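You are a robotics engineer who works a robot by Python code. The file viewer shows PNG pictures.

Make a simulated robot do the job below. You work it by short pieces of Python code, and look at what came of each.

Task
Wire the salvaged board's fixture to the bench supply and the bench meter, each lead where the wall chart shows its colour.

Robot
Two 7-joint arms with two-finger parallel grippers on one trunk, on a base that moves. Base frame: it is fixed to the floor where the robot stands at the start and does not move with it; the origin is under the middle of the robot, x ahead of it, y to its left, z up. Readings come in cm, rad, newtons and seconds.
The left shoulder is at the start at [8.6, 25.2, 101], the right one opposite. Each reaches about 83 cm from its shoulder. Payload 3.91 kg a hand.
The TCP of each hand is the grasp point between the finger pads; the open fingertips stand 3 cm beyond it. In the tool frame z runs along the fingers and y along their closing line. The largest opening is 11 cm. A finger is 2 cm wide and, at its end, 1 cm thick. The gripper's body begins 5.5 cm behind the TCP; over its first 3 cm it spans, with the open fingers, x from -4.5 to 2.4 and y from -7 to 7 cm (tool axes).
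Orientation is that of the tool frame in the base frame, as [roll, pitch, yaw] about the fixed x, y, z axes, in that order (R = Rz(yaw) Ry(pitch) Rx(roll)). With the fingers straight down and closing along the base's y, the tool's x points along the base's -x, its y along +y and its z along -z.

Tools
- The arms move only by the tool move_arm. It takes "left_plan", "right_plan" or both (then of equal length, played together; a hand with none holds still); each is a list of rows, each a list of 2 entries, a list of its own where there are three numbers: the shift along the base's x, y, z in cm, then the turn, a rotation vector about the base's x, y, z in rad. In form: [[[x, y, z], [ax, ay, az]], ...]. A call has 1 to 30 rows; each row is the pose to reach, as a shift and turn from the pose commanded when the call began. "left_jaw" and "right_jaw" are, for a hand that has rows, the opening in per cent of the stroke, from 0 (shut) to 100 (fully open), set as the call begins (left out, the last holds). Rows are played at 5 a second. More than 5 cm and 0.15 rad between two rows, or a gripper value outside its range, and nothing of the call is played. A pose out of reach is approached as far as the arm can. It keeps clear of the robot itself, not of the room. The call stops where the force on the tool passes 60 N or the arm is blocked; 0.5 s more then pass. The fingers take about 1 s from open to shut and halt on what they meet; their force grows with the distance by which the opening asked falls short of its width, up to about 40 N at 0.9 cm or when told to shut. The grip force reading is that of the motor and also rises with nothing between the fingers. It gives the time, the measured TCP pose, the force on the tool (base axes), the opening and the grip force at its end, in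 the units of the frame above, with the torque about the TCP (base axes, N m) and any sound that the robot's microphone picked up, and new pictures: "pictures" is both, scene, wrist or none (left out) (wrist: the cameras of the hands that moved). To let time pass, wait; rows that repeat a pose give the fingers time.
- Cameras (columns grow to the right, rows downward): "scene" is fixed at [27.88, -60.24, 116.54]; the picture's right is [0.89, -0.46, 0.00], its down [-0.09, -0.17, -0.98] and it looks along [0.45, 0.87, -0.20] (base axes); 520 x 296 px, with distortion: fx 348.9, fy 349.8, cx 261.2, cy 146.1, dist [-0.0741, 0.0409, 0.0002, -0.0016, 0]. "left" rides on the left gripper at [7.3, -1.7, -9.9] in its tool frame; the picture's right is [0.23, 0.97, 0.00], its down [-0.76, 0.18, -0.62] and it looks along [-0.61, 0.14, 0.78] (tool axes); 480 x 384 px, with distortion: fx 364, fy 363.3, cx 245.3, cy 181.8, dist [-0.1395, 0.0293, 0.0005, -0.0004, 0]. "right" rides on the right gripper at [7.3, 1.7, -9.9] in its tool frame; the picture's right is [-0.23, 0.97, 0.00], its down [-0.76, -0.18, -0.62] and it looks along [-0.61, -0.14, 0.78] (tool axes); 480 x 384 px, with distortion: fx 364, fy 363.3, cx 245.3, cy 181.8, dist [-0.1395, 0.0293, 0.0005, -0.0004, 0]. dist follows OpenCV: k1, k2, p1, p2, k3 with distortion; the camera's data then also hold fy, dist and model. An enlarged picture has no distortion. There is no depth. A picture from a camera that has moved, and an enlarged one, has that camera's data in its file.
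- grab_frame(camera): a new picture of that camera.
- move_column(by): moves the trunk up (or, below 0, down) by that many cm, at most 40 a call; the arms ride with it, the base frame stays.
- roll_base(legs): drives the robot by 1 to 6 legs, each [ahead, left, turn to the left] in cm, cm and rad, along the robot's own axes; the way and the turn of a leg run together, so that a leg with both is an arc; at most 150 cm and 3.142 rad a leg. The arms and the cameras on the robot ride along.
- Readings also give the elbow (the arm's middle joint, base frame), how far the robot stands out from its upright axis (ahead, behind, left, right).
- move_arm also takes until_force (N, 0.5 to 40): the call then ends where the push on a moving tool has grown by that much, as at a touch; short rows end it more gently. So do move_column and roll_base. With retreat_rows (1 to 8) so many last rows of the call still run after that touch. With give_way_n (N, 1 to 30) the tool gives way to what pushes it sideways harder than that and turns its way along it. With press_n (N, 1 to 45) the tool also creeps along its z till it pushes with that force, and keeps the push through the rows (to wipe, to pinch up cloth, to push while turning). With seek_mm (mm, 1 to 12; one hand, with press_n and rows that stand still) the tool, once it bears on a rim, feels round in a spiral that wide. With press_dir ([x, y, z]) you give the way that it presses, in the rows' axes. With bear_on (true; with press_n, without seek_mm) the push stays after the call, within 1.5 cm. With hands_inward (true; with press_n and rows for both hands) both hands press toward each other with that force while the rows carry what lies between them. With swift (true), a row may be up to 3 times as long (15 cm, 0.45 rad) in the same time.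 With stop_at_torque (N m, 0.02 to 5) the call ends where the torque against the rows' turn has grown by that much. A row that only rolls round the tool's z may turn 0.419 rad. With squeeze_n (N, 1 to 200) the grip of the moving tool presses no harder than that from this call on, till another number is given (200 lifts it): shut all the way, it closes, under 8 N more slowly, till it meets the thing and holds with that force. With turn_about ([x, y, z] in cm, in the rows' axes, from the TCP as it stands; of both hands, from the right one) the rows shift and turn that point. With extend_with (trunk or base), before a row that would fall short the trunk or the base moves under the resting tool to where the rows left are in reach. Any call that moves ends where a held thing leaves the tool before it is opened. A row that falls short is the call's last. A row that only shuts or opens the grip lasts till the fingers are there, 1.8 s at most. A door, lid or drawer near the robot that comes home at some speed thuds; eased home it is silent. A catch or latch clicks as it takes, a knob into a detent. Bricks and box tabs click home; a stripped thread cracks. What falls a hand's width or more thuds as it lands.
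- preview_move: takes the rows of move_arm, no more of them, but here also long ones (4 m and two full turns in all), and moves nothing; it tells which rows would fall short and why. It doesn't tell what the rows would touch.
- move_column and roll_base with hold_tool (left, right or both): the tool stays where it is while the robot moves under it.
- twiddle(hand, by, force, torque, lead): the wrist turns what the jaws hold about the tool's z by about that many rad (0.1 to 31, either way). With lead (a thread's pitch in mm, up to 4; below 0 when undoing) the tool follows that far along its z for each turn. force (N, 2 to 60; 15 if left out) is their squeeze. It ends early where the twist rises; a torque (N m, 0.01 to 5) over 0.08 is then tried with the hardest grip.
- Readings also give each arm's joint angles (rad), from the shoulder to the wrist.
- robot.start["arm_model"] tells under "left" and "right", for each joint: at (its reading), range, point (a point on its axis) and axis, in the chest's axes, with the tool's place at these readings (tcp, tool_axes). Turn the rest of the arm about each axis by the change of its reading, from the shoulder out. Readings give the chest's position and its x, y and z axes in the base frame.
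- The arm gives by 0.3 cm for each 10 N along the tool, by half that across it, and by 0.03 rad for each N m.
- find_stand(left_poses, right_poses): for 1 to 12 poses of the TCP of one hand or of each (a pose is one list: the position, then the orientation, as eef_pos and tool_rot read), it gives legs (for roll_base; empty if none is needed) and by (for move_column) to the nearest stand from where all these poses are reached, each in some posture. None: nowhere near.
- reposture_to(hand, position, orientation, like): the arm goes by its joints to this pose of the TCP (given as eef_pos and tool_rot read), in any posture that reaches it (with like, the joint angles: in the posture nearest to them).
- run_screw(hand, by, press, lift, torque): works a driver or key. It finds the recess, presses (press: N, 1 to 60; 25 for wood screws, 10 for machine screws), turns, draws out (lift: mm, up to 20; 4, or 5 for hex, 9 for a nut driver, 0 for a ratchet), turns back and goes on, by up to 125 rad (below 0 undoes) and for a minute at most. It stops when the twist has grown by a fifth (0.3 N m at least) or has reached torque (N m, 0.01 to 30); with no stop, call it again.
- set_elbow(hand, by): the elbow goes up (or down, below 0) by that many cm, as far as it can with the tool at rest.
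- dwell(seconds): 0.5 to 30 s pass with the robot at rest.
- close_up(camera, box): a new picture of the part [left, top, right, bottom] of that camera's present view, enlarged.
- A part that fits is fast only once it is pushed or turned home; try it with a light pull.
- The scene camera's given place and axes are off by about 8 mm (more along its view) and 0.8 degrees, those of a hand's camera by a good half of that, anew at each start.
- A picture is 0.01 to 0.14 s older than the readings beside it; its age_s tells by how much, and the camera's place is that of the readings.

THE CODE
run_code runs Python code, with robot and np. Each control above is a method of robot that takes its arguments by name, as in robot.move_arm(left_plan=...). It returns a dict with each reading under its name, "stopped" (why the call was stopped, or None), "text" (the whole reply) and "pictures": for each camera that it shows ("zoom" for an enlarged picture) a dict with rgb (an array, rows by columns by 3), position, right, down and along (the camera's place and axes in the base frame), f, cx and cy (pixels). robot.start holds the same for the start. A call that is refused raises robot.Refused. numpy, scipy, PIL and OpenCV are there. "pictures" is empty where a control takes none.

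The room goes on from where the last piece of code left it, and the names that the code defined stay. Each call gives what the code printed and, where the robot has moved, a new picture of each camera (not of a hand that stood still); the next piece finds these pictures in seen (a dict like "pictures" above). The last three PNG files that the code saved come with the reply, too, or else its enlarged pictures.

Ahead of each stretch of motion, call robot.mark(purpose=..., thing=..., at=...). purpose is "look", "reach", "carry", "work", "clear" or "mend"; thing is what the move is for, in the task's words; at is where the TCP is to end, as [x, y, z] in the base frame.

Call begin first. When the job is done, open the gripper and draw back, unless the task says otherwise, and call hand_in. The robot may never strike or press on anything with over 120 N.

Request:
begin()

```text
The code runs in /workdir/runs/start0.
time_s: 0.0
left_eef_pos: [39.63, 41.43, 112.41]
left_tool_rot: [3.139, 0.0, -3.14]
left_force: [-0.3, 0.6, -0.7]
left_moment: [0.0, -0.01, 0.03]
left_grip_width: 11.0
left_gripper_force: 0.0
left_joint angles: [0.541, 2.164, 0.557, 1.721, 2.257, -1.861, 0.45]
left_elbow: [12.69, 51.98, 120.82]
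right_eef_pos: [43.09, 0.44, 119.12]
right_tool_rot: [-3.14, -0.001, -3.142]
right_force: [0.2, -0.2, -0.5]
right_moment: [0.03, 0.02, -0.03]
right_grip_width: 11.02
right_gripper_force: 0.0
right_joint angles: [2.909, 0.079, -1.407, 1.157, -0.939, 2.011, -1.855]
right_elbow: [33.23, -24.93, 123.56]
trunk travel left (down, up): [-27.0, 24.5]
robot x, y, heading: [-0.2, 0.01, 0.001]
stands out: [47.7, 31.9, 59.7, 32.0]
chest position: [6.88, -0.05, 102.24]
chest axes: [[0.8173, 0.0, -0.5763], [0.0, 1.0, 0.0], [0.5763, 0.0, 0.8173]]
at 0 s; pictures: scene, right, left
```

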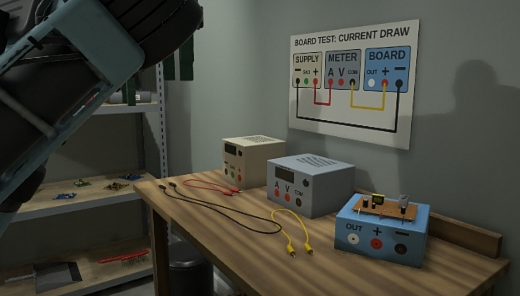

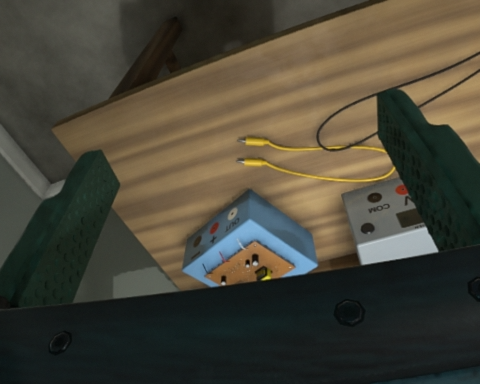

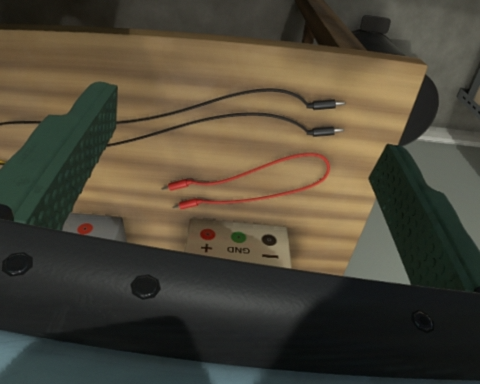

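```python
print(robot.start.keys())
for k,v in robot.start['pictures'].items(): print(k,{a:b for a,b in v.items() if a!='rgb'})
print(robot.start['arm_model'])
a=robot.close_up(camera='scene',box=[280,10,430,155])
b=robot.close_up(camera='scene',box=[130,125,330,270])
c=robot.close_up(camera='scene',box=[260,140,450,280])
print(a['text']);print({k:v for k,v in a['pictures']['zoom'].items() if k!='rgb'}, a['pictures']['zoom']['rgb'].shape)
```

```text
dict_keys(['stopped', 'text', 'time_s', 'left_eef_pos', 'left_tool_rot', 'left_force', 'left_moment', 'left_grip_width', 'left_gripper_force', 'left_joint angles', 'left_elbow', 'right_eef_pos', 'right_tool_rot', 'right_force', 'right_moment', 'right_grip_width', 'right_gripper_force', 'right_joint angles', 'right_elbow', 'trunk travel left (down, up)', 'robot x, y, heading', 'stands out', 'chest position', 'chest axes', 'pictures', 'arm_model'])
scene {'position': array([ 27.88, -60.24, 116.54]), 'right': array([ 0.8863, -0.4632,  0.    ]), 'down': array([-0.0903, -0.1728, -0.9808]), 'along': array([ 0.4543,  0.8692, -0.195 ]), 'f': 348.9, 'cx': 261.2, 'cy': 146.1, 'fy': 349.8, 'dist': array([-0.0741,  0.0409,  0.0002, -0.0016,  0.    ]), 'model': 'radial', 'age_s': 0.096}
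right {'position': array([ 35.97,   2.29, 129.11]), 'right': array([ 0.2266,  0.974 , -0.0012]), 'down': array([ 0.7616, -0.1764,  0.6236]), 'along': array([ 0.6073, -0.1422, -0.7817]), 'f': 364.0, 'cx': 245.3, 'cy': 181.8, 'fy': 363.3, 'dist': array([-0.1395,  0.0293,  0.0005, -0.0004,  0.    ]), 'model': 'radial', 'age_s': 0.014}
left {'position': array([ 32.35,  39.74, 122.2 ]), 'right': array([-2.300e-01,  9.732e-01,  7.000e-04]), 'down': array([0.7603, 0.1793, 0.6244]), 'along': array([ 0.6075,  0.1442, -0.7812]), 'f': 364.0, 'cx': 245.3, 'cy': 181.8, 'fy': 363.3, 'dist': array([-0.1395,  0.0293,  0.0005, -0.0004,  0.    ]), 'model': 'radial', 'age_s': 0.035}
{'left': {'at': [0.54158, 2.16508, 0.55624, 1.7202, 2.25654, -1.86104, 0.44995], 'range': [[-1.15192, 2.96706], [-0.40143, 2.56563], [-2.56563, 2.56563], [0.03491, 2.51327], [-2.86234, 2.86234], [-2.00713, 2.00713], [-3.00197, 3.00197]], 'point': [[2.0, 18.2, 0.0], [2.0, 25.2, 0.0], [-0.88, 33.47, 4.79], [-6.1, 51.89, 18.4], [-1.43, 50.13, 27.39], [9.84, 41.45, 42.68], [13.02, 41.45, 38.2]], 'axis': [[0.0, -1.0, 0.0], [0.8569, 0.0, 0.5155], [0.2886, -0.8286, -0.4797], [0.8152, 0.4754, -0.3307], [-0.5395, 0.4157, -0.7322], [-0.3532, -0.9012, -0.2513], [-0.5779, -0.0011, 0.8161]], 'slides': [False, False, False, False, False, False, False], 'tcp': [20.82, 41.47, 27.18], 'tool_axes': [[-0.8161, -0.0016, -0.5779], [-0.002, 1.0, -0.0001], [0.5779, 0.0011, -0.8161]]}, 'right': {'at': [2.90981, 0.07802, -1.40604, 1.15663, -0.93916, 2.00992, -1.85563], 'range': [[-1.15192, 2.96706], [-0.40143, 2.56563], [-2.56563, 2.56563], [0.03491, 2.51327], [-2.86234, 2.86234], [-2.00713, 2.00713], [-3.00197, 3.00197]], 'point': [[2.0, -18.2, 0.0], [2.0, -25.2, 0.0], [4.29, -25.98, 9.69], [9.2, -24.84, 32.63], [9.63, -17.7, 40.01],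 [8.84, 0.45, 50.32], [12.01, 0.45, 45.82]], 'axis': [[0.0, -1.0, 0.0], [0.9733, 0.0, -0.2297], [0.229, -0.0779, 0.9703], [-0.963, -0.1635, 0.2142], [-0.0378, 0.8689, 0.4935], [-0.7839, 0.2805, -0.5539], [0.5769, -0.0004, -0.8168]], 'slides': [False, False, False, False, False, False, False], 'tcp': [19.8, 0.44, 34.8], 'tool_axes': [[-0.8168, -0.0006, -0.5769], [-0.0002, 1.0, -0.0006], [0.5769, -0.0004, -0.8168]]}}
1.99 times; it has an f, cx and cy of its own
{'position': array([ 27.88, -60.24, 116.54]), 'right': array([ 0.8863, -0.4632,  0.    ]), 'down': array([-0.0903, -0.1728, -0.9808]), 'along': array([ 0.4543,  0.8692, -0.195 ]), 'f': 694.8, 'cx': 68.5, 'cy': 277.2, 'age_s': 0.096} (295, 520, 3)
at 0 s; pictures: 002_zoom.png, 003_zoom.png, 004_zoom.png
```

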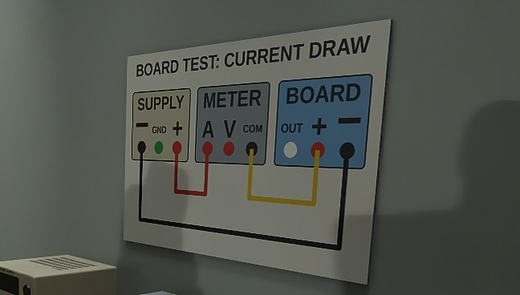

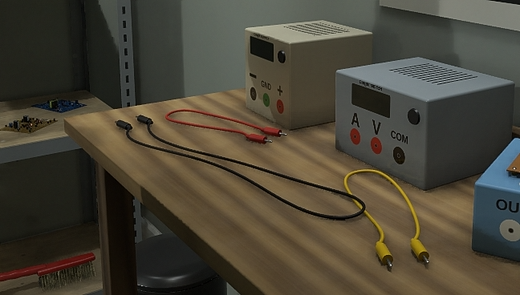

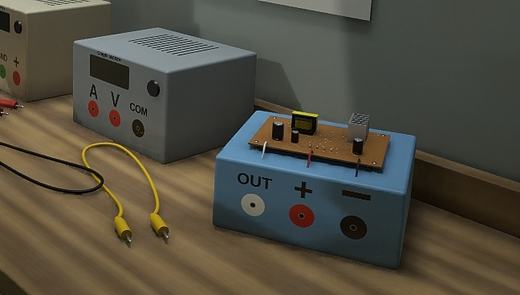

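```python
from PIL import Image
import cv2
Z={}
def zoom(name,cam,box):
    r=robot.close_up(camera=cam,box=box); p=r['pictures']['zoom']; Z[name]=p
    return p
def show(names,fn='s.png',sc=1.5,cols=2):
    ims=[cv2.resize(Z[n]['rgb'],None,fx=sc,fy=sc,interpolation=cv2.INTER_CUBIC) for n in names]
    for n,im in zip(names,ims): Image.fromarray(im).save(n+'.png')
zoom('s_sup','scene',[215,130,295,192])
zoom('s_met','scene',[260,155,340,222])
zoom('s_brd','scene',[330,205,430,272])
show(['s_sup','s_met','s_brd'],sc=2)
for n in Z: print(n,{k:v for k,v in Z[n].items() if k in('f','cx','cy')},Z[n]['rgb'].shape)
```

```text
s_sup {'f': 1664.4, 'cx': 289.5, 'cy': 76.5} (295, 520, 3)
s_met {'f': 1528.9, 'cx': 88.4, 'cy': -38.9} (295, 520, 3)
s_brd {'f': 1480.6, 'cx': -254.2, 'cy': -250.6} (295, 520, 3)
at 0 s; pictures: s_sup.png, s_met.png, s_brd.png
```

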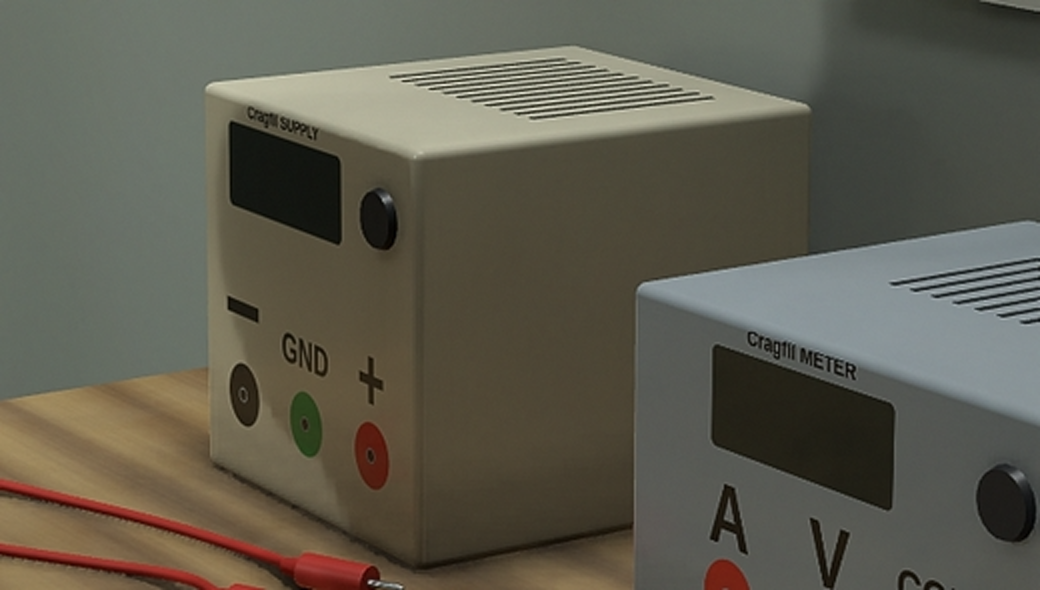

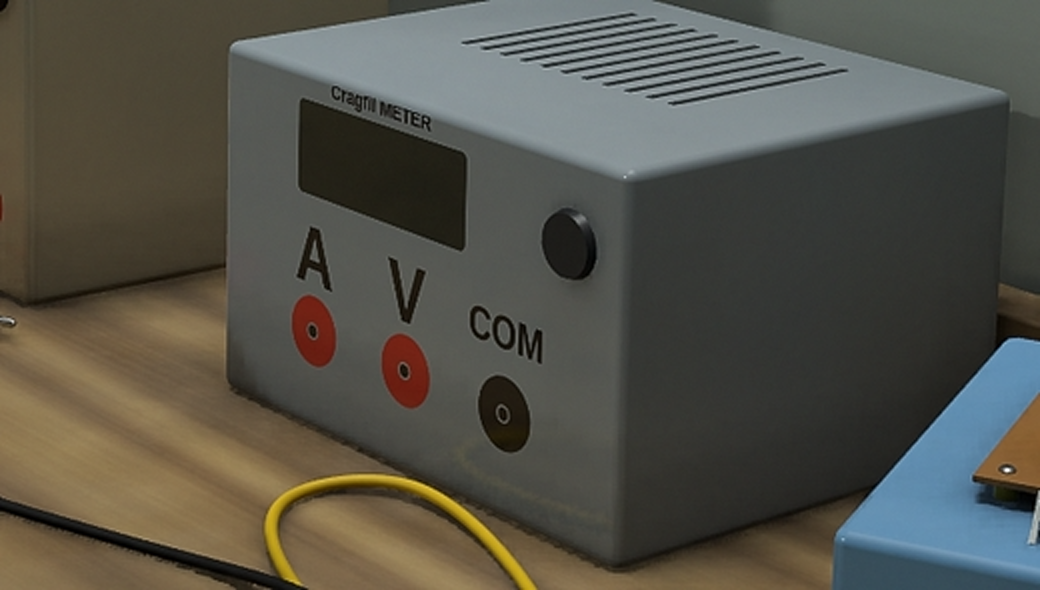

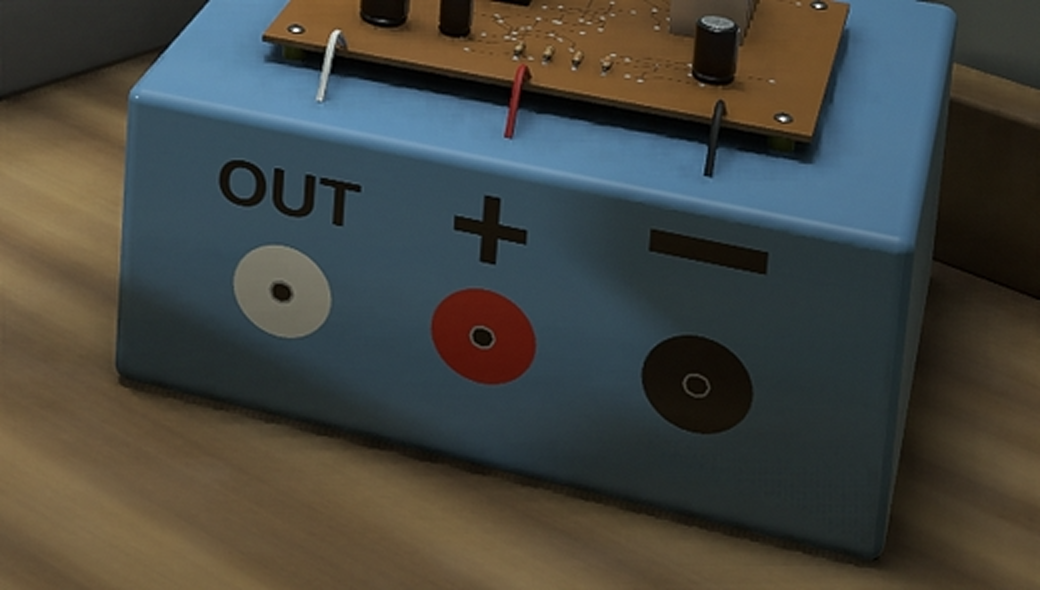

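```python
zoom('l_sup','left',[175,180,305,284])
zoom('r_met','right',[325,160,445,256])
zoom('r_brd','right',[165,180,295,284])
show(['l_sup','r_met','r_brd'],sc=2)
for n in Z: print(n,{k:v for k,v in Z[n].items() if k in('f','cx','cy')},Z[n]['rgb'].shape)
```

```text
s_sup {'f': 1664.4, 'cx': 289.5, 'cy': 76.5} (295, 520, 3)
s_met {'f': 1528.9, 'cx': 88.4, 'cy': -38.9} (295, 520, 3)
s_brd {'f': 1480.6, 'cx': -254.2, 'cy': -250.6} (295, 520, 3)
l_sup {'f': 1321.3, 'cx': 259.5, 'cy': 6.5} (384, 480, 3)
r_met {'f': 1347.1, 'cx': -297.1, 'cy': 89.7} (384, 480, 3)
r_brd {'f': 1318.9, 'cx': 296.6, 'cy': 6.5} (384, 480, 3)
at 0 s; pictures: l_sup.png, r_met.png, r_brd.png
```

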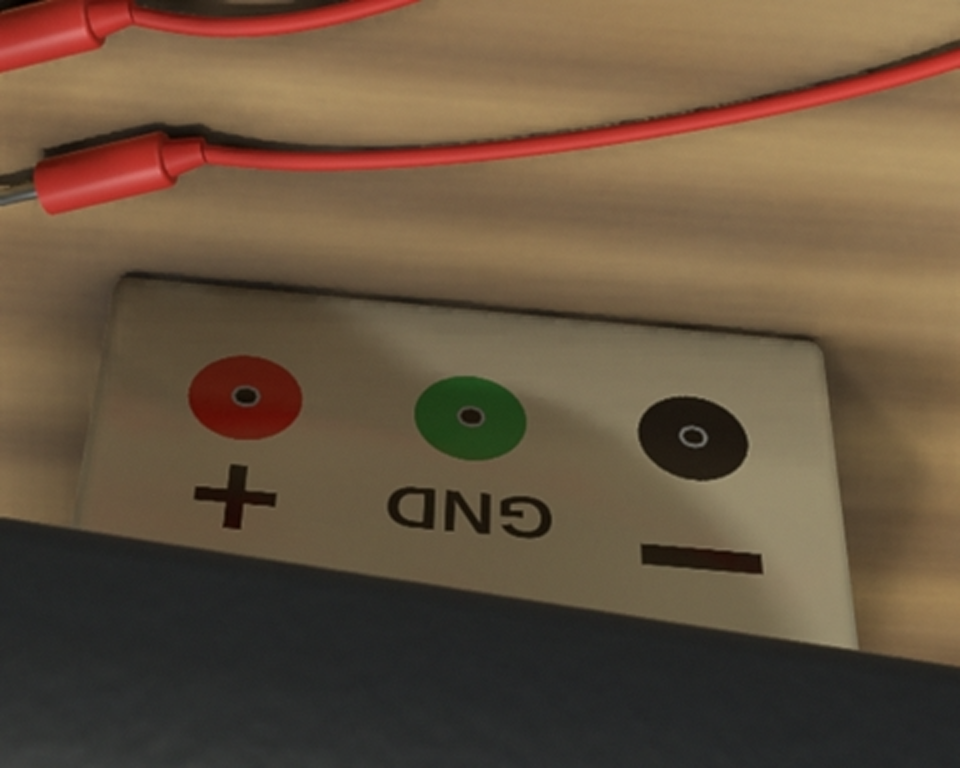

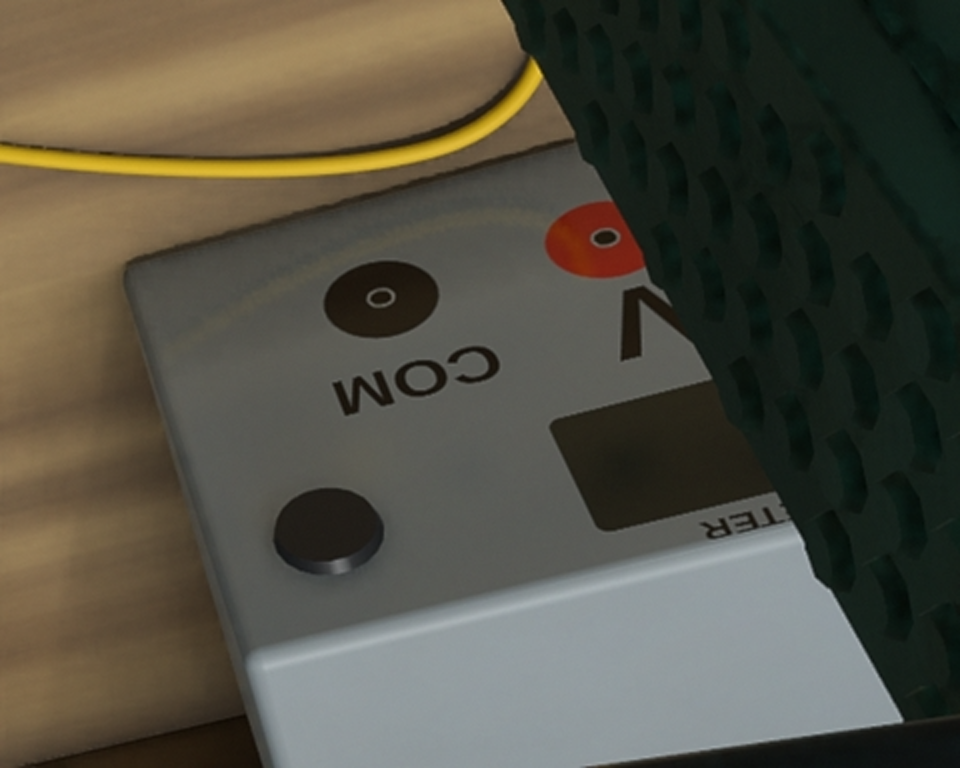

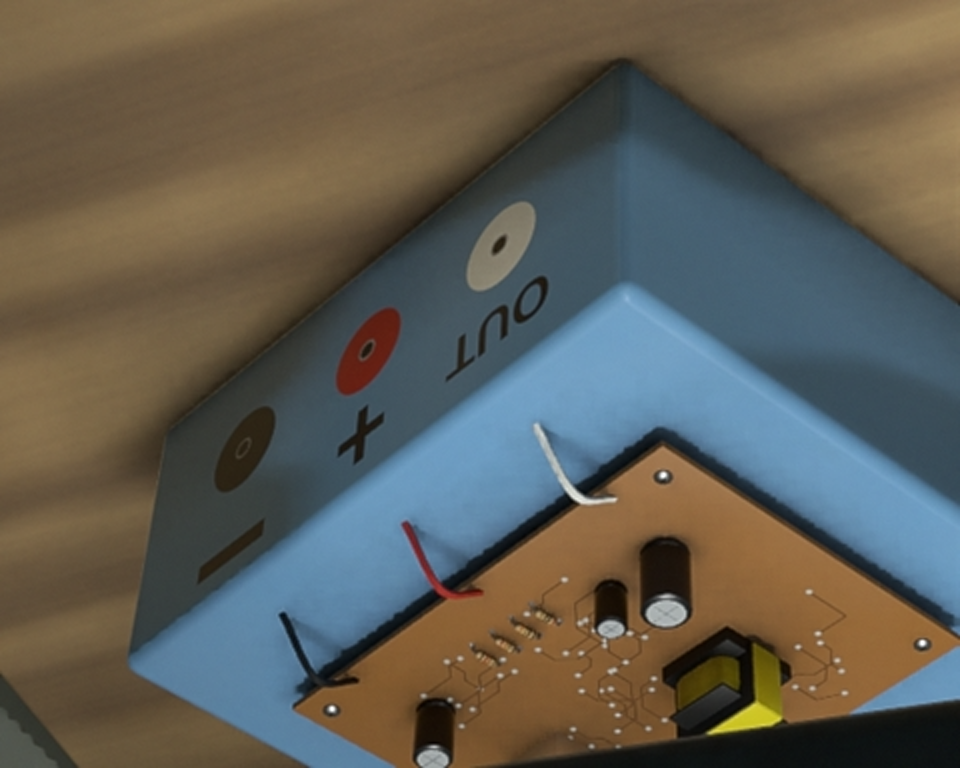

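```python
zoom('l_blk','left',[280,80,370,152])
zoom('l_red','left',[140,160,230,232])
zoom('r_yel','right',[215,115,305,187])
show(['l_blk','l_red','r_yel'],sc=2)
```

```text
at 0 s; pictures: l_blk.png, l_red.png, r_yel.png
```

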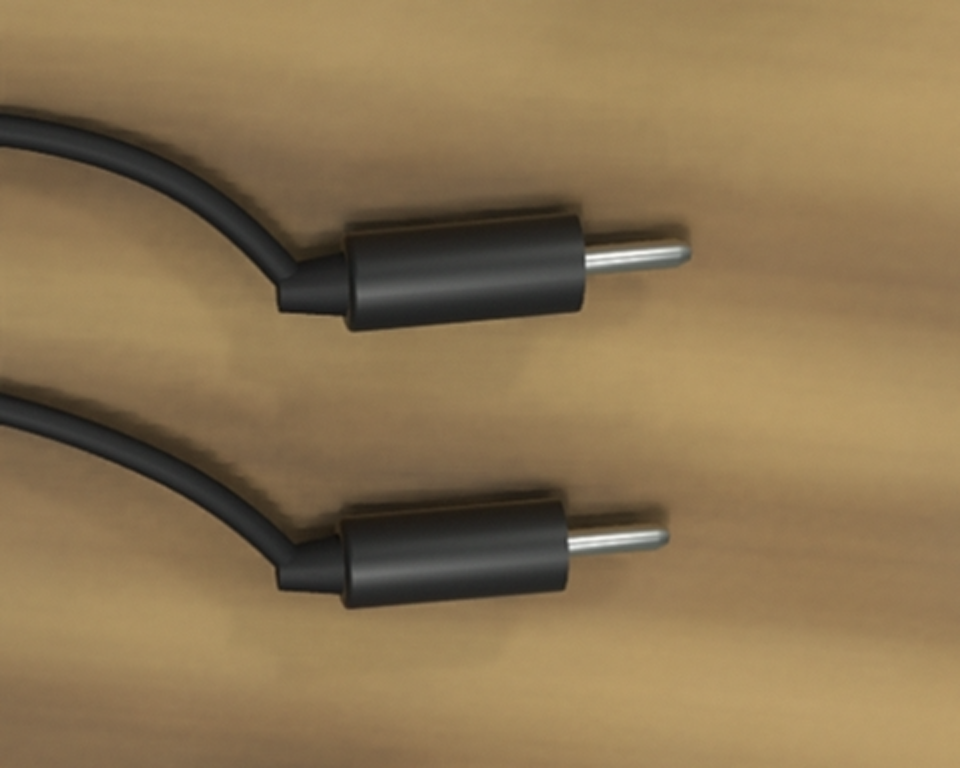

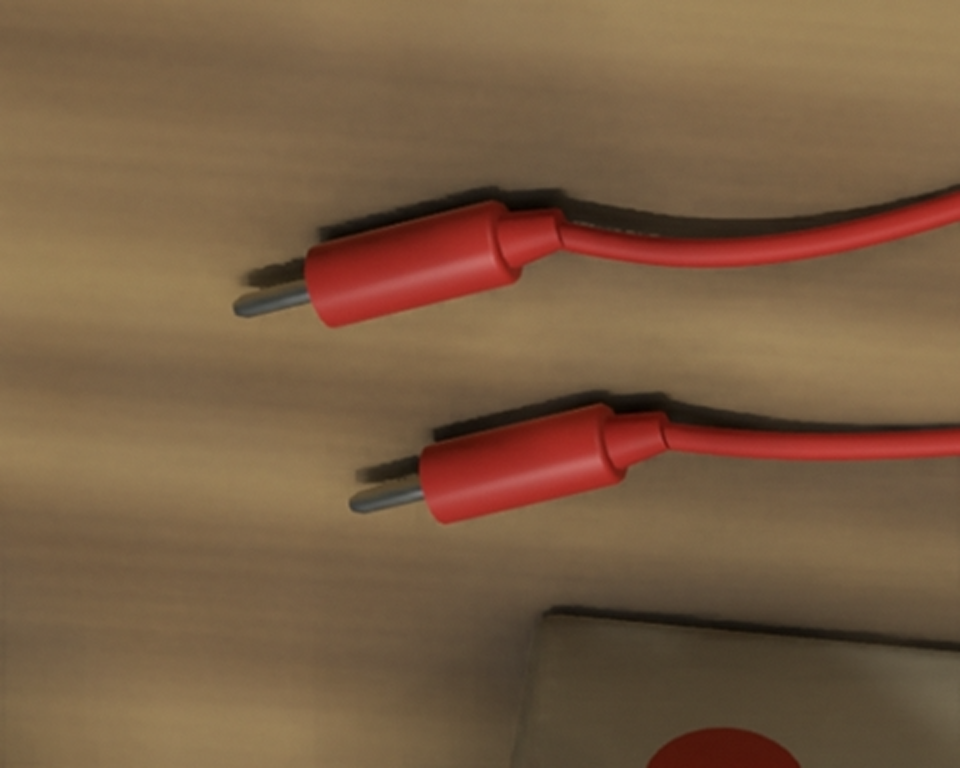

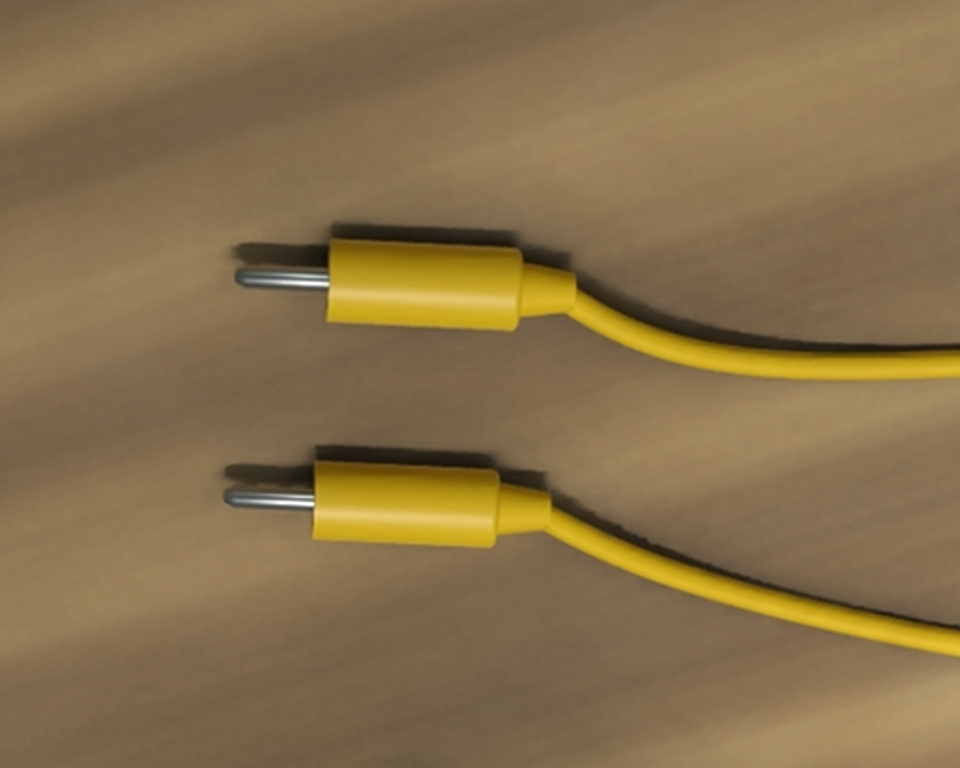

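```python
zoom('s_blk','scene',[130,160,217,209])
zoom('s_red','scene',[180,165,267,214])
zoom('s_yel','scene',[255,220,342,269])
show(['s_blk','s_red','s_yel'],sc=2)
```

```text
at 0 s; pictures: s_blk.png, s_red.png, s_yel.png
```

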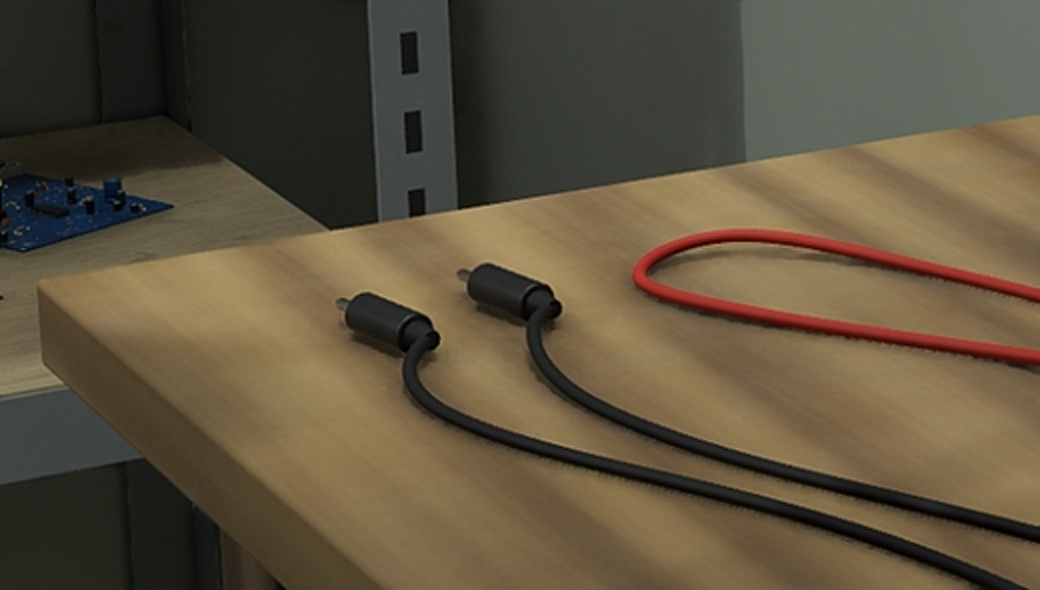

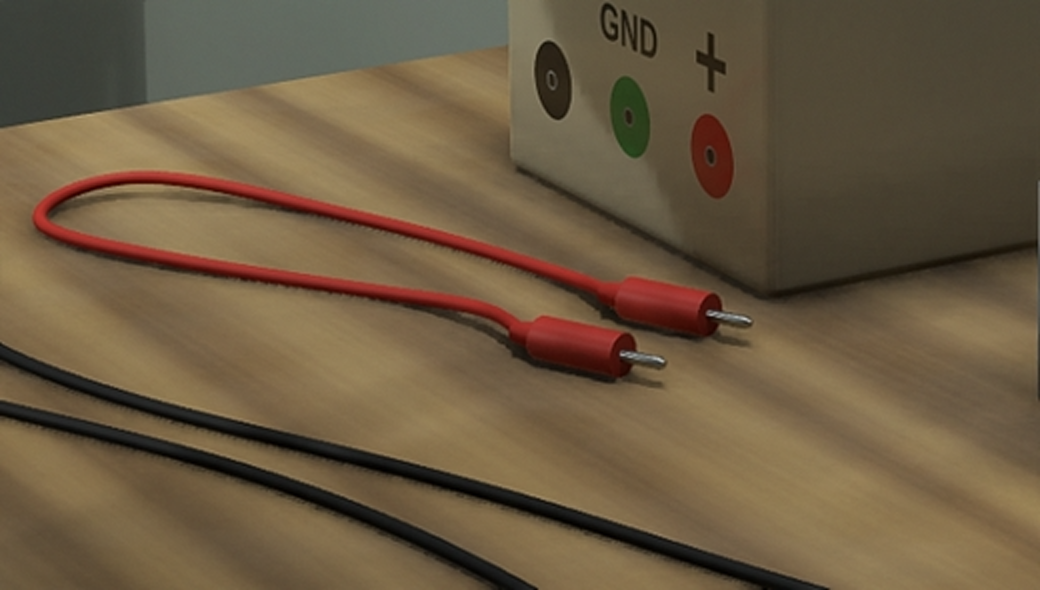

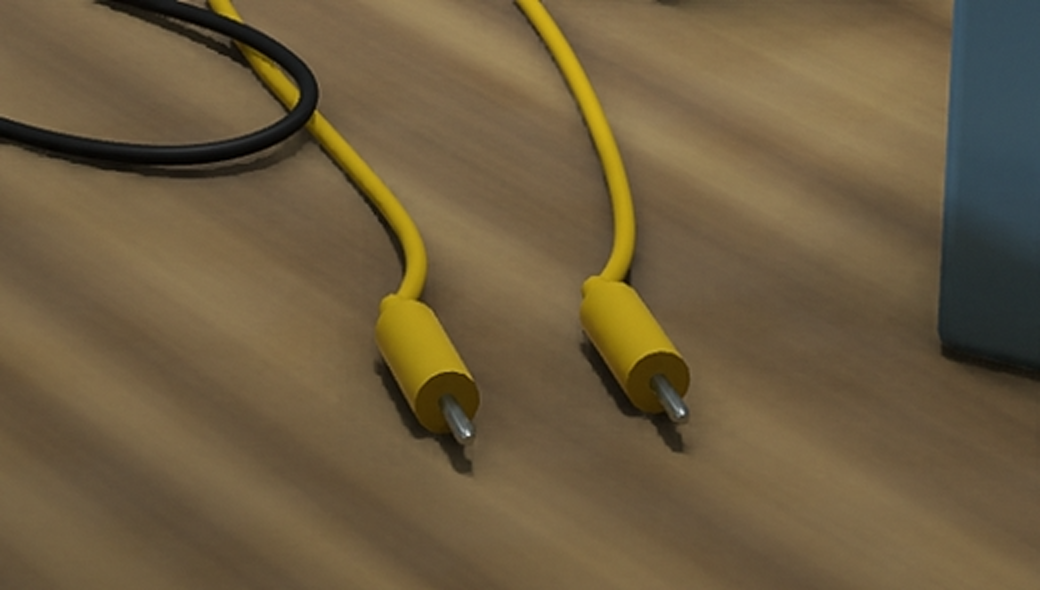

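```python
from scipy.spatial.transform import Rotation as Rot
from scipy.optimize import least_squares
np.set_printoptions(precision=3,suppress=True,linewidth=160)
def ray(p,u,v,sc=2):
    u=(u+.5)/sc-.5; v=(v+.5)/sc-.5
    if 'dist' in p:
        K=np.array([[p['f'],0,p['cx']],[0,p['fy'],p['cy']],[0,0,1]])
        x,y=cv2.undistortPoints(np.array([[[u,v]]],float),K,p['dist'])[0,0]
    else: x=(u-p['cx'])/p['f']; y=(v-p['cy'])/p['f']
    d=p['right']*x+p['down']*y+p['along']; return np.array(p['position']),d/np.linalg.norm(d)
def tri(rs):
    A=0;b=0
    for o,d in rs:
        M=np.eye(3)-np.outer(d,d);A=A+M;b=b+M@o
    X=np.linalg.solve(A,b)
    return X,[round(float(np.linalg.norm(np.cross(X-o,d))),2) for o,d in rs]
def onz(r,z): o,d=r; return o+d*(z-o[2])/d[2]
obs={
'sup-':[('s_sup',243,394),('l_sup',693,436.5)],
'supG':[('s_sup',305,424),('l_sup',471,416)],
'sup+':[('s_sup',370.5,456),('l_sup',245.5,396)],
'supc1':[('s_sup',421,568),('l_sup',121,275)],
'supc2':[('s_sup',211,462),('l_sup',821,342)],
'COM':[('s_met',503,413.5),('r_met',380.5,297.5)],
'V':[('s_met',404,370.5),('r_met',605,237.5)],
'metc':[('s_met',619,568),('r_met',126,264)],
'mett':[('s_met',629,178),('r_met',256,662)],
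'OUT':[('s_brd',281.5,291.5),('r_brd',499.5,245)],
'brd+':[('s_brd',482.5,337),('r_brd',367,349.5)],
'brd-':[('s_brd',696,385),('r_brd',243,447.5)],
'brdc1':[('s_brd',118,374),('r_brd',624,60)],
'brdc2':[('s_brd',879,558),('r_brd',167,431)],
'scr1':[('s_brd',296,30),('r_brd',663,477)],
'scr2':[('s_brd',783,118),('r_brd',332,710)],
'y1tip':[('s_yel',467,438),('r_yel',237,277)],
'y2tip':[('s_yel',682,417),('r_yel',226,497)],
'y1f':[('s_yel',448,402),('r_yel',329,280)],
'y2f':[('s_yel',659,382),('r_yel',314,500)],
'r1tip':[('s_red',665,362),('l_red',236,309)],
'r2tip':[('s_red',751,322),('l_red',351,505)],
'r1f':[('s_red',623,355),('l_red',317,288)],
'r2f':[('s_red',709,315),('l_red',431,487)],
'k1tip':[('s_blk',338,302),('l_blk',690,253)],
'k2tip':[('s_blk',460,273),('l_blk',668,536)],
'k1b':[('s_blk',432,340),('l_blk',279,290)],
'k2b':[('s_blk',554,310),('l_blk',279,569)],
}
for k,o in obs.items():
    print(k,*tri([ray(Z[n],u,v) for n,u,v in o]))
zoom('l_met','left',[50,190,140,262]); zoom('l_loop','left',[0,80,130,184]);zoom('r_loop','right',[300,50,480,194])
show(['l_met','l_loop','r_loop'],sc=2)
```

```text
sup- [72.977 53.256 83.244] [0.14, 0.14]
supG [73.475 48.456 83.218] [0.14, 0.14]
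sup+ [73.954 43.647 83.209] [0.16, 0.16]
supc1 [74.452 40.64  79.827] [0.1, 0.1]
supc2 [72.88  56.446 79.766] [0.17, 0.17]
COM [78.776 14.505 83.594] [0.56, 0.56]
V [78.148 19.297 83.566] [0.54, 0.54]
metc [79.681  9.567 80.17 ] [0.51, 0.51]
mett [79.714  9.646 92.342] [0.62, 0.62]
OUT [76.771 -9.495 83.696] [0.61, 0.61]
brd+ [ 79.402 -13.481  83.698] [0.63, 0.63]
brd- [ 82.017 -17.461  83.718] [0.65, 0.65]
brdc1 [74.7   -6.017 80.334] [0.57, 0.57]
brdc2 [ 84.446 -20.746  80.38 ] [0.61, 0.61]
scr1 [79.776 -6.311 88.874] [0.63, 0.63]
scr2 [ 86.137 -15.921  88.905] [0.67, 0.67]
y1tip [64.548 -5.708 80.822] [0.55, 0.55]
y2tip [68.306 -6.803 80.833] [0.58, 0.58]
y1f [64.965 -4.421 80.762] [0.53, 0.53]
y2f [68.722 -5.52  80.775] [0.56, 0.56]
r1tip [68.972 35.534 80.357] [0.12, 0.12]
r2tip [72.378 37.533 80.339] [0.14, 0.14]
r1f [68.268 36.619 80.357] [0.16, 0.16]
r2f [71.671 38.649 80.35 ] [0.19, 0.19]
k1tip [49.352 56.93  80.366] [0.08, 0.08]
k2tip [53.143 58.259 80.331] [0.08, 0.08]
k1b [50.985 52.206 80.35 ] [0.08, 0.08]
k2b [54.758 53.543 80.302] [0.09, 0.09]
at 0 s; pictures: l_met.png, l_loop.png, r_loop.png
```

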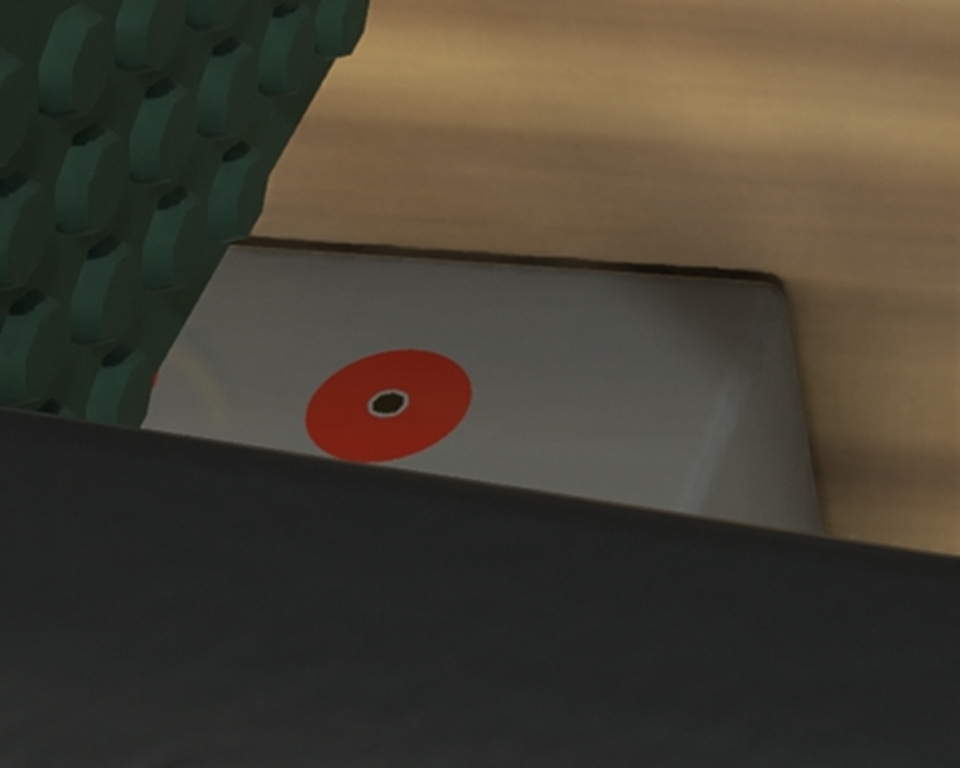

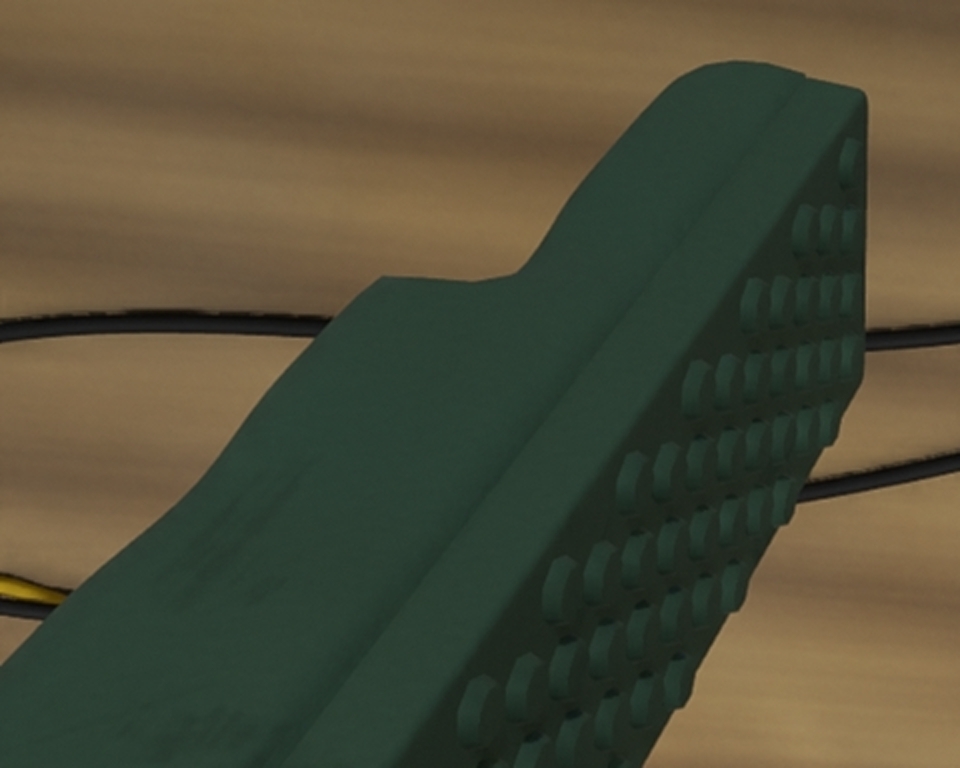

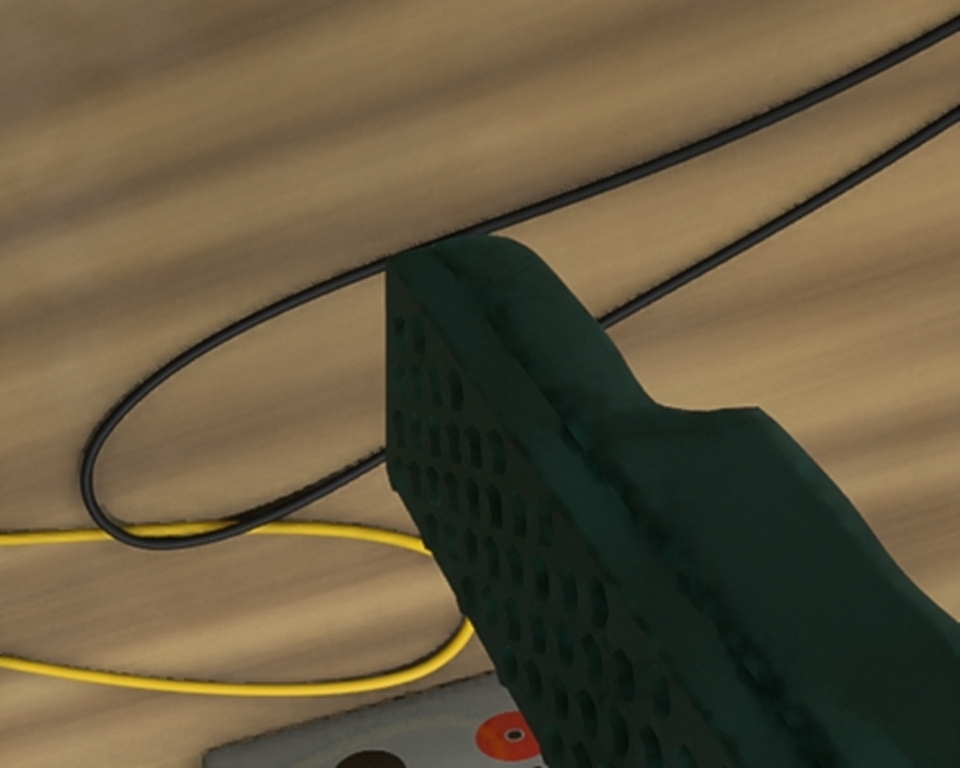

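```python
obs['A']=[('s_met',313,331),('l_met',388.5,403.5)]
obs['metc2']=[('s_met',228,387),('l_met',783,282)]
obs['y1b']=[('r_yel',576,293)];obs['y2b']=[('r_yel',551,511)]
obs['y1s']=[('r_yel',521,290)];obs['y2s']=[('r_yel',498,508)]
obs['r1b']=[('l_red',562,230)];obs['r2b']=[('l_red',667,432)]
obs['r1s']=[('l_red',507,243)];obs['r2s']=[('l_red',614,444)]
obs['k1f']=[('l_blk',580,263)];obs['k2f']=[('l_blk',564,545)]
obs['k1s']=[('l_blk',348,284)];obs['k2s']=[('l_blk',344,563)]
CAM={'s':0,'l':1,'r':2}
cal=np.zeros((3,6))
def campose(n,cal_=None,p=None):
    c=(cal if cal_ is None else cal_)[CAM[n[0]]]
    p=Z[n] if p is None else p
    R=np.array([p['right'],p['down'],p['along']]).T
    return np.array(p['position'])+R@c[:3], R@Rot.from_rotvec(c[3:]).as_matrix()
def cray(n,u,v,sc=2):
    o,R=campose(n); q=dict(Z[n]); q.update(position=o,right=R[:,0],down=R[:,1],along=R[:,2]); return ray(q,u,v,sc)
def proj(n,X,cal_=None,sc=2):
    o,R=campose(n,cal_);p=Z[n];q=R.T@(np.array(X)-o)
    x,y=q[0]/q[2],q[1]/q[2]
    if 'dist' in p:
        r2=x*x+y*y;k=1+p['dist'][0]*r2+p['dist'][1]*r2*r2;x*=k;y*=k
    return (np.array([x*p['f']+p['cx'],y*p.get('fy',p['f'])+p['cy']])+.5)*sc-.5
P={}
socks=[['sup-','supG','sup+'],['A','V','COM'],['OUT','brd+','brd-']]
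def BA(verbose=True,extra=None):
    global cal,zs,zp
    names=list(obs)
    for k in names:
        if k not in P:
            rs=[cray(n,u,v) for n,u,v in obs[k]]
            P[k]=tri(rs)[0] if len(rs)>1 else onz(rs[0],80.5)
    x0=np.r_[cal.ravel(),83.5,80.5,np.concatenate([P[k] for k in names])]
    def f(x):
        c=x[:18].reshape(3,6);Q=dict(zip(names,x[20:].reshape(-1,3)));r=[]
        r+=list(c[0,:3]/[.5,.5,.8])+list(c[0,3:]/.009)
        for i in(1,2): r+=list(c[i,:3]/.3)+list(c[i,3:]/.005)
        for k in names:
            for n,u,v in obs[k]:
                r+=list((proj(n,Q[k],c)-[u,v])/(2*Z[n]['f'])/(.0005 if k in sum(socks,[]) else .001))
            if k in sum(socks,[]): r.append((Q[k][2]-x[18])/.03)
            if k[0] in 'yrk' and k[1] in '12': r.append((Q[k][2]-x[19])/.04)
        for s in socks:
            r+=list((Q[s[0]]+Q[s[2]]-2*Q[s[1]])/.02)
        if extra: r+=extra(c,Q,x)
        return np.array(r)
    s=least_squares(f,x0,loss='soft_l1')
    cal=s.x[:18].reshape(3,6);zs,zp=s.x[18:20]
    sd=np.sqrt(np.diag(np.linalg.inv(s.jac.T@s.jac)))
    for i,k in enumerate(names):
        P[k]=s.x[20+3*i:23+3*i]
        if verbose: print(k,P[k],sd[20+3*i:23+3*i],[np.round(np.linalg.norm(proj(n,P[k])-[u,v]),1).item() for n,u,v in obs[k]])
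    print(cal,zs,zp,s.cost);print(sd[:20])
BA()
for s in socks:
    d=P[s[0]]-P[s[2]];print(np.linalg.norm(d),np.degrees(np.arctan2(-d[0],d[1])))
for k in ['y1','y2','r1','r2','k1','k2']:
    d=P[k+'tip']-P[k+'b'];print(k,np.degrees(np.arctan2(d[1],d[0])),[np.linalg.norm(P[k+'tip']-P[k+q]).round(2) for q in 'fsb'])
```

```text
sup- [73.184 53.068 83.449] [0.534 0.497 0.515] [0.6, 0.2]
supG [73.676 48.262 83.445] [0.53  0.455 0.514] [0.2, 0.2]
sup+ [74.169 43.455 83.443] [0.528 0.416 0.514] [0.3, 0.2]
supc1 [74.661 40.443 80.025] [0.545 0.407 0.559] [2.3, 0.9]
supc2 [73.085 56.239 79.997] [0.56  0.546 0.572] [1.1, 0.4]
COM [79.01  14.726 83.447] [0.551 0.32  0.515] [0.1, 0.1]
V [78.355 19.523 83.443] [0.545 0.324 0.514] [0.1, 0.1]
metc [79.938  9.783 79.962] [0.574 0.333 0.563] [2.7, 1.6]
mett [79.98   9.827 92.255] [0.566 0.317 0.454] [2.0, 1.0]
OUT [77.103 -9.392 83.447] [0.529 0.403 0.513] [0.3, 0.2]
brd+ [ 79.768 -13.42   83.444] [0.554 0.437 0.513] [0.3, 0.1]
brd- [ 82.433 -17.448  83.442] [0.582 0.475 0.514] [0.4, 0.3]
brdc1 [74.995 -5.874 80.075] [0.517 0.382 0.549] [0.9, 0.7]
brdc2 [ 84.917 -20.765  80.053] [0.615 0.513 0.552] [1.9, 1.9]
scr1 [80.106 -6.21  88.695] [0.56  0.384 0.475] [0.5, 0.3]
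scr2 [ 86.572 -15.923  88.691] [0.625 0.468 0.475] [0.4, 0.3]
y1tip [64.754 -5.524 80.576] [0.426 0.362 0.536] [1.4, 1.1]
y2tip [68.554 -6.64  80.574] [0.458 0.375 0.536] [1.2, 1.1]
y1f [65.141 -4.238 80.565] [0.429 0.354 0.536] [0.9, 0.7]
y2f [68.941 -5.358 80.564] [0.46  0.367 0.536] [1.1, 0.5]
r1tip [69.175 35.34  80.569] [0.481 0.364 0.535] [1.5, 0.7]
r2tip [72.589 37.335 80.567] [0.514 0.382 0.536] [0.8, 0.5]
r1f [68.495 36.425 80.571] [0.476 0.368 0.535] [1.0, 0.6]
r2f [71.919 38.452 80.571] [0.51  0.387 0.536] [2.2, 1.1]
k1tip [49.491 56.716 80.572] [0.356 0.503 0.536] [0.8, 0.1]
k2tip [53.261 58.026 80.569] [0.38  0.522 0.536] [0.8, 0.3]
k1b [51.117 52.001 80.57 ] [0.36  0.456 0.535] [0.5, 0.1]
k2b [54.879 53.318 80.566] [0.385 0.475 0.536] [1.2, 0.3]
A [77.701 24.32  83.439] [0.542 0.339 0.514] [0.5, 0.2]
metc2 [77.291 29.434 79.9  ] [0.556 0.359 0.557] [1.4, 0.9]
y1b [66.178 -0.734 80.569] [0.441 0.337 0.536] [0.0]
y2b [69.967 -1.846 80.569] [0.474 0.35  0.536] [0.0]
y1s [65.942 -1.514 80.569] [0.439 0.341 0.536] [0.0]
y2s [69.726 -2.629 80.569] [0.472 0.353 0.536] [0.0]
r1b [66.662 39.651 80.569] [0.467 0.383 0.536] [0.0]
r2b [70.062 41.673 80.569] [0.5   0.403 0.536] [0.0]
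r1s [67.072 38.934 80.569] [0.47  0.379 0.536] [0.0]
r2s [70.474 40.955 80.569] [0.503 0.399 0.536] [0.0]
k1f [49.926 55.461 80.569] [0.357 0.49  0.536] [0.0]
k2f [53.69  56.774 80.569] [0.381 0.509 0.536] [0.0]
k1s [50.844 52.798 80.569] [0.359 0.464 0.536] [0.0]
k2s [54.596 54.107 80.569] [0.384 0.482 0.536] [0.0]
[[ 0.326 -0.477 -0.653 -0.001  0.    -0.003]
 [-0.085  0.078 -0.043 -0.001 -0.002 -0.001]
 [ 0.141 -0.458  0.079  0.001  0.001  0.002]] 83.44434251722531 80.56947249625426 5.067321550558443
[0.472 0.425 0.807 0.003 0.004 0.003 0.301 0.285 0.249 0.004 0.005 0.003 0.298 0.388 0.243 0.004 0.004 0.003 0.514 0.535]
9.662927728174834 5.84775030473943
9.683365791430848 7.7709547154127225
9.660263460179156 33.49141072187863
y1 -106.55673556240843 [np.float64(1.34), np.float64(4.18), np.float64(5.0)]
y2 -106.42609209998936 [np.float64(1.34), np.float64(4.18), np.float64(5.0)]
r1 -59.76860005185268 [np.float64(1.28), np.float64(4.16), np.float64(4.99)]
r2 -59.77758373651151 [np.float64(1.3), np.float64(4.19), np.float64(5.02)]
k1 109.03838066214203 [np.float64(1.33), np.float64(4.14), np.float64(4.99)]
k2 108.96524230528648 [np.float64(1.32), np.float64(4.14), np.float64(4.98)]
at 0 s; pictures: none, as the robot has not moved
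```

```python
zoom('s_grip','scene',[100,0,260,91])
for c in['scene','left','right']:
    Z[c[0]+'_0']=robot.start['pictures'][c]
def projN(n,X):
    o,R=campose(n);p=Z[n];q=(X-o)@R
    x,y=q[...,0]/q[...,2],q[...,1]/q[...,2]
    if 'dist' in p:
        r2=x*x+y*y;k=1+p['dist'][0]*r2+p['dist'][1]*r2*r2;x=x*k;y=y*k
    u=x*p['f']+p['cx'];v=y*p.get('fy',p['f'])+p['cy']
    u=np.where(q[...,2]>0,u,-1e3)
    return u.astype('f4'),v.astype('f4')
def topview(n,z=80.1,s=8):
    ys=np.arange(75,-45,-1/s);xs=np.arange(105,35,-1/s)
    Y,X=np.meshgrid(ys,xs);u,v=projN(n,np.stack([X,Y,X*0+z],-1))
    im=cv2.remap(Z[n]['rgb'],u,v,cv2.INTER_CUBIC)
    for x in range(40,105,10): cv2.line(im,(0,(105-x)*s),(im.shape[1],(105-x)*s),(200,200,200),1);cv2.putText(im,str(x),(0,(105-x)*s),0,.4,(255,255,255))
    for y in range(-40,75,10): cv2.line(im,((75-y)*s,0),((75-y)*s,im.shape[0]),(200,200,200),1);cv2.putText(im,str(y),((75-y)*s,10),0,.4,(255,255,255))
    return im
Image.fromarray(np.vstack([topview('l_0'),topview('r_0')])).save('top.png')
Image.fromarray(topview('s_0')).save('tops.png')
im=(255*(Z['s_grip']['rgb']/255)**.55).astype('u1');Image.fromarray(cv2.resize(im,None,fx=2,fy=2,interpolation=cv2.INTER_CUBIC)).save('g.png')
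```

```text
at 0 s; pictures: top.png, tops.png, g.png
```

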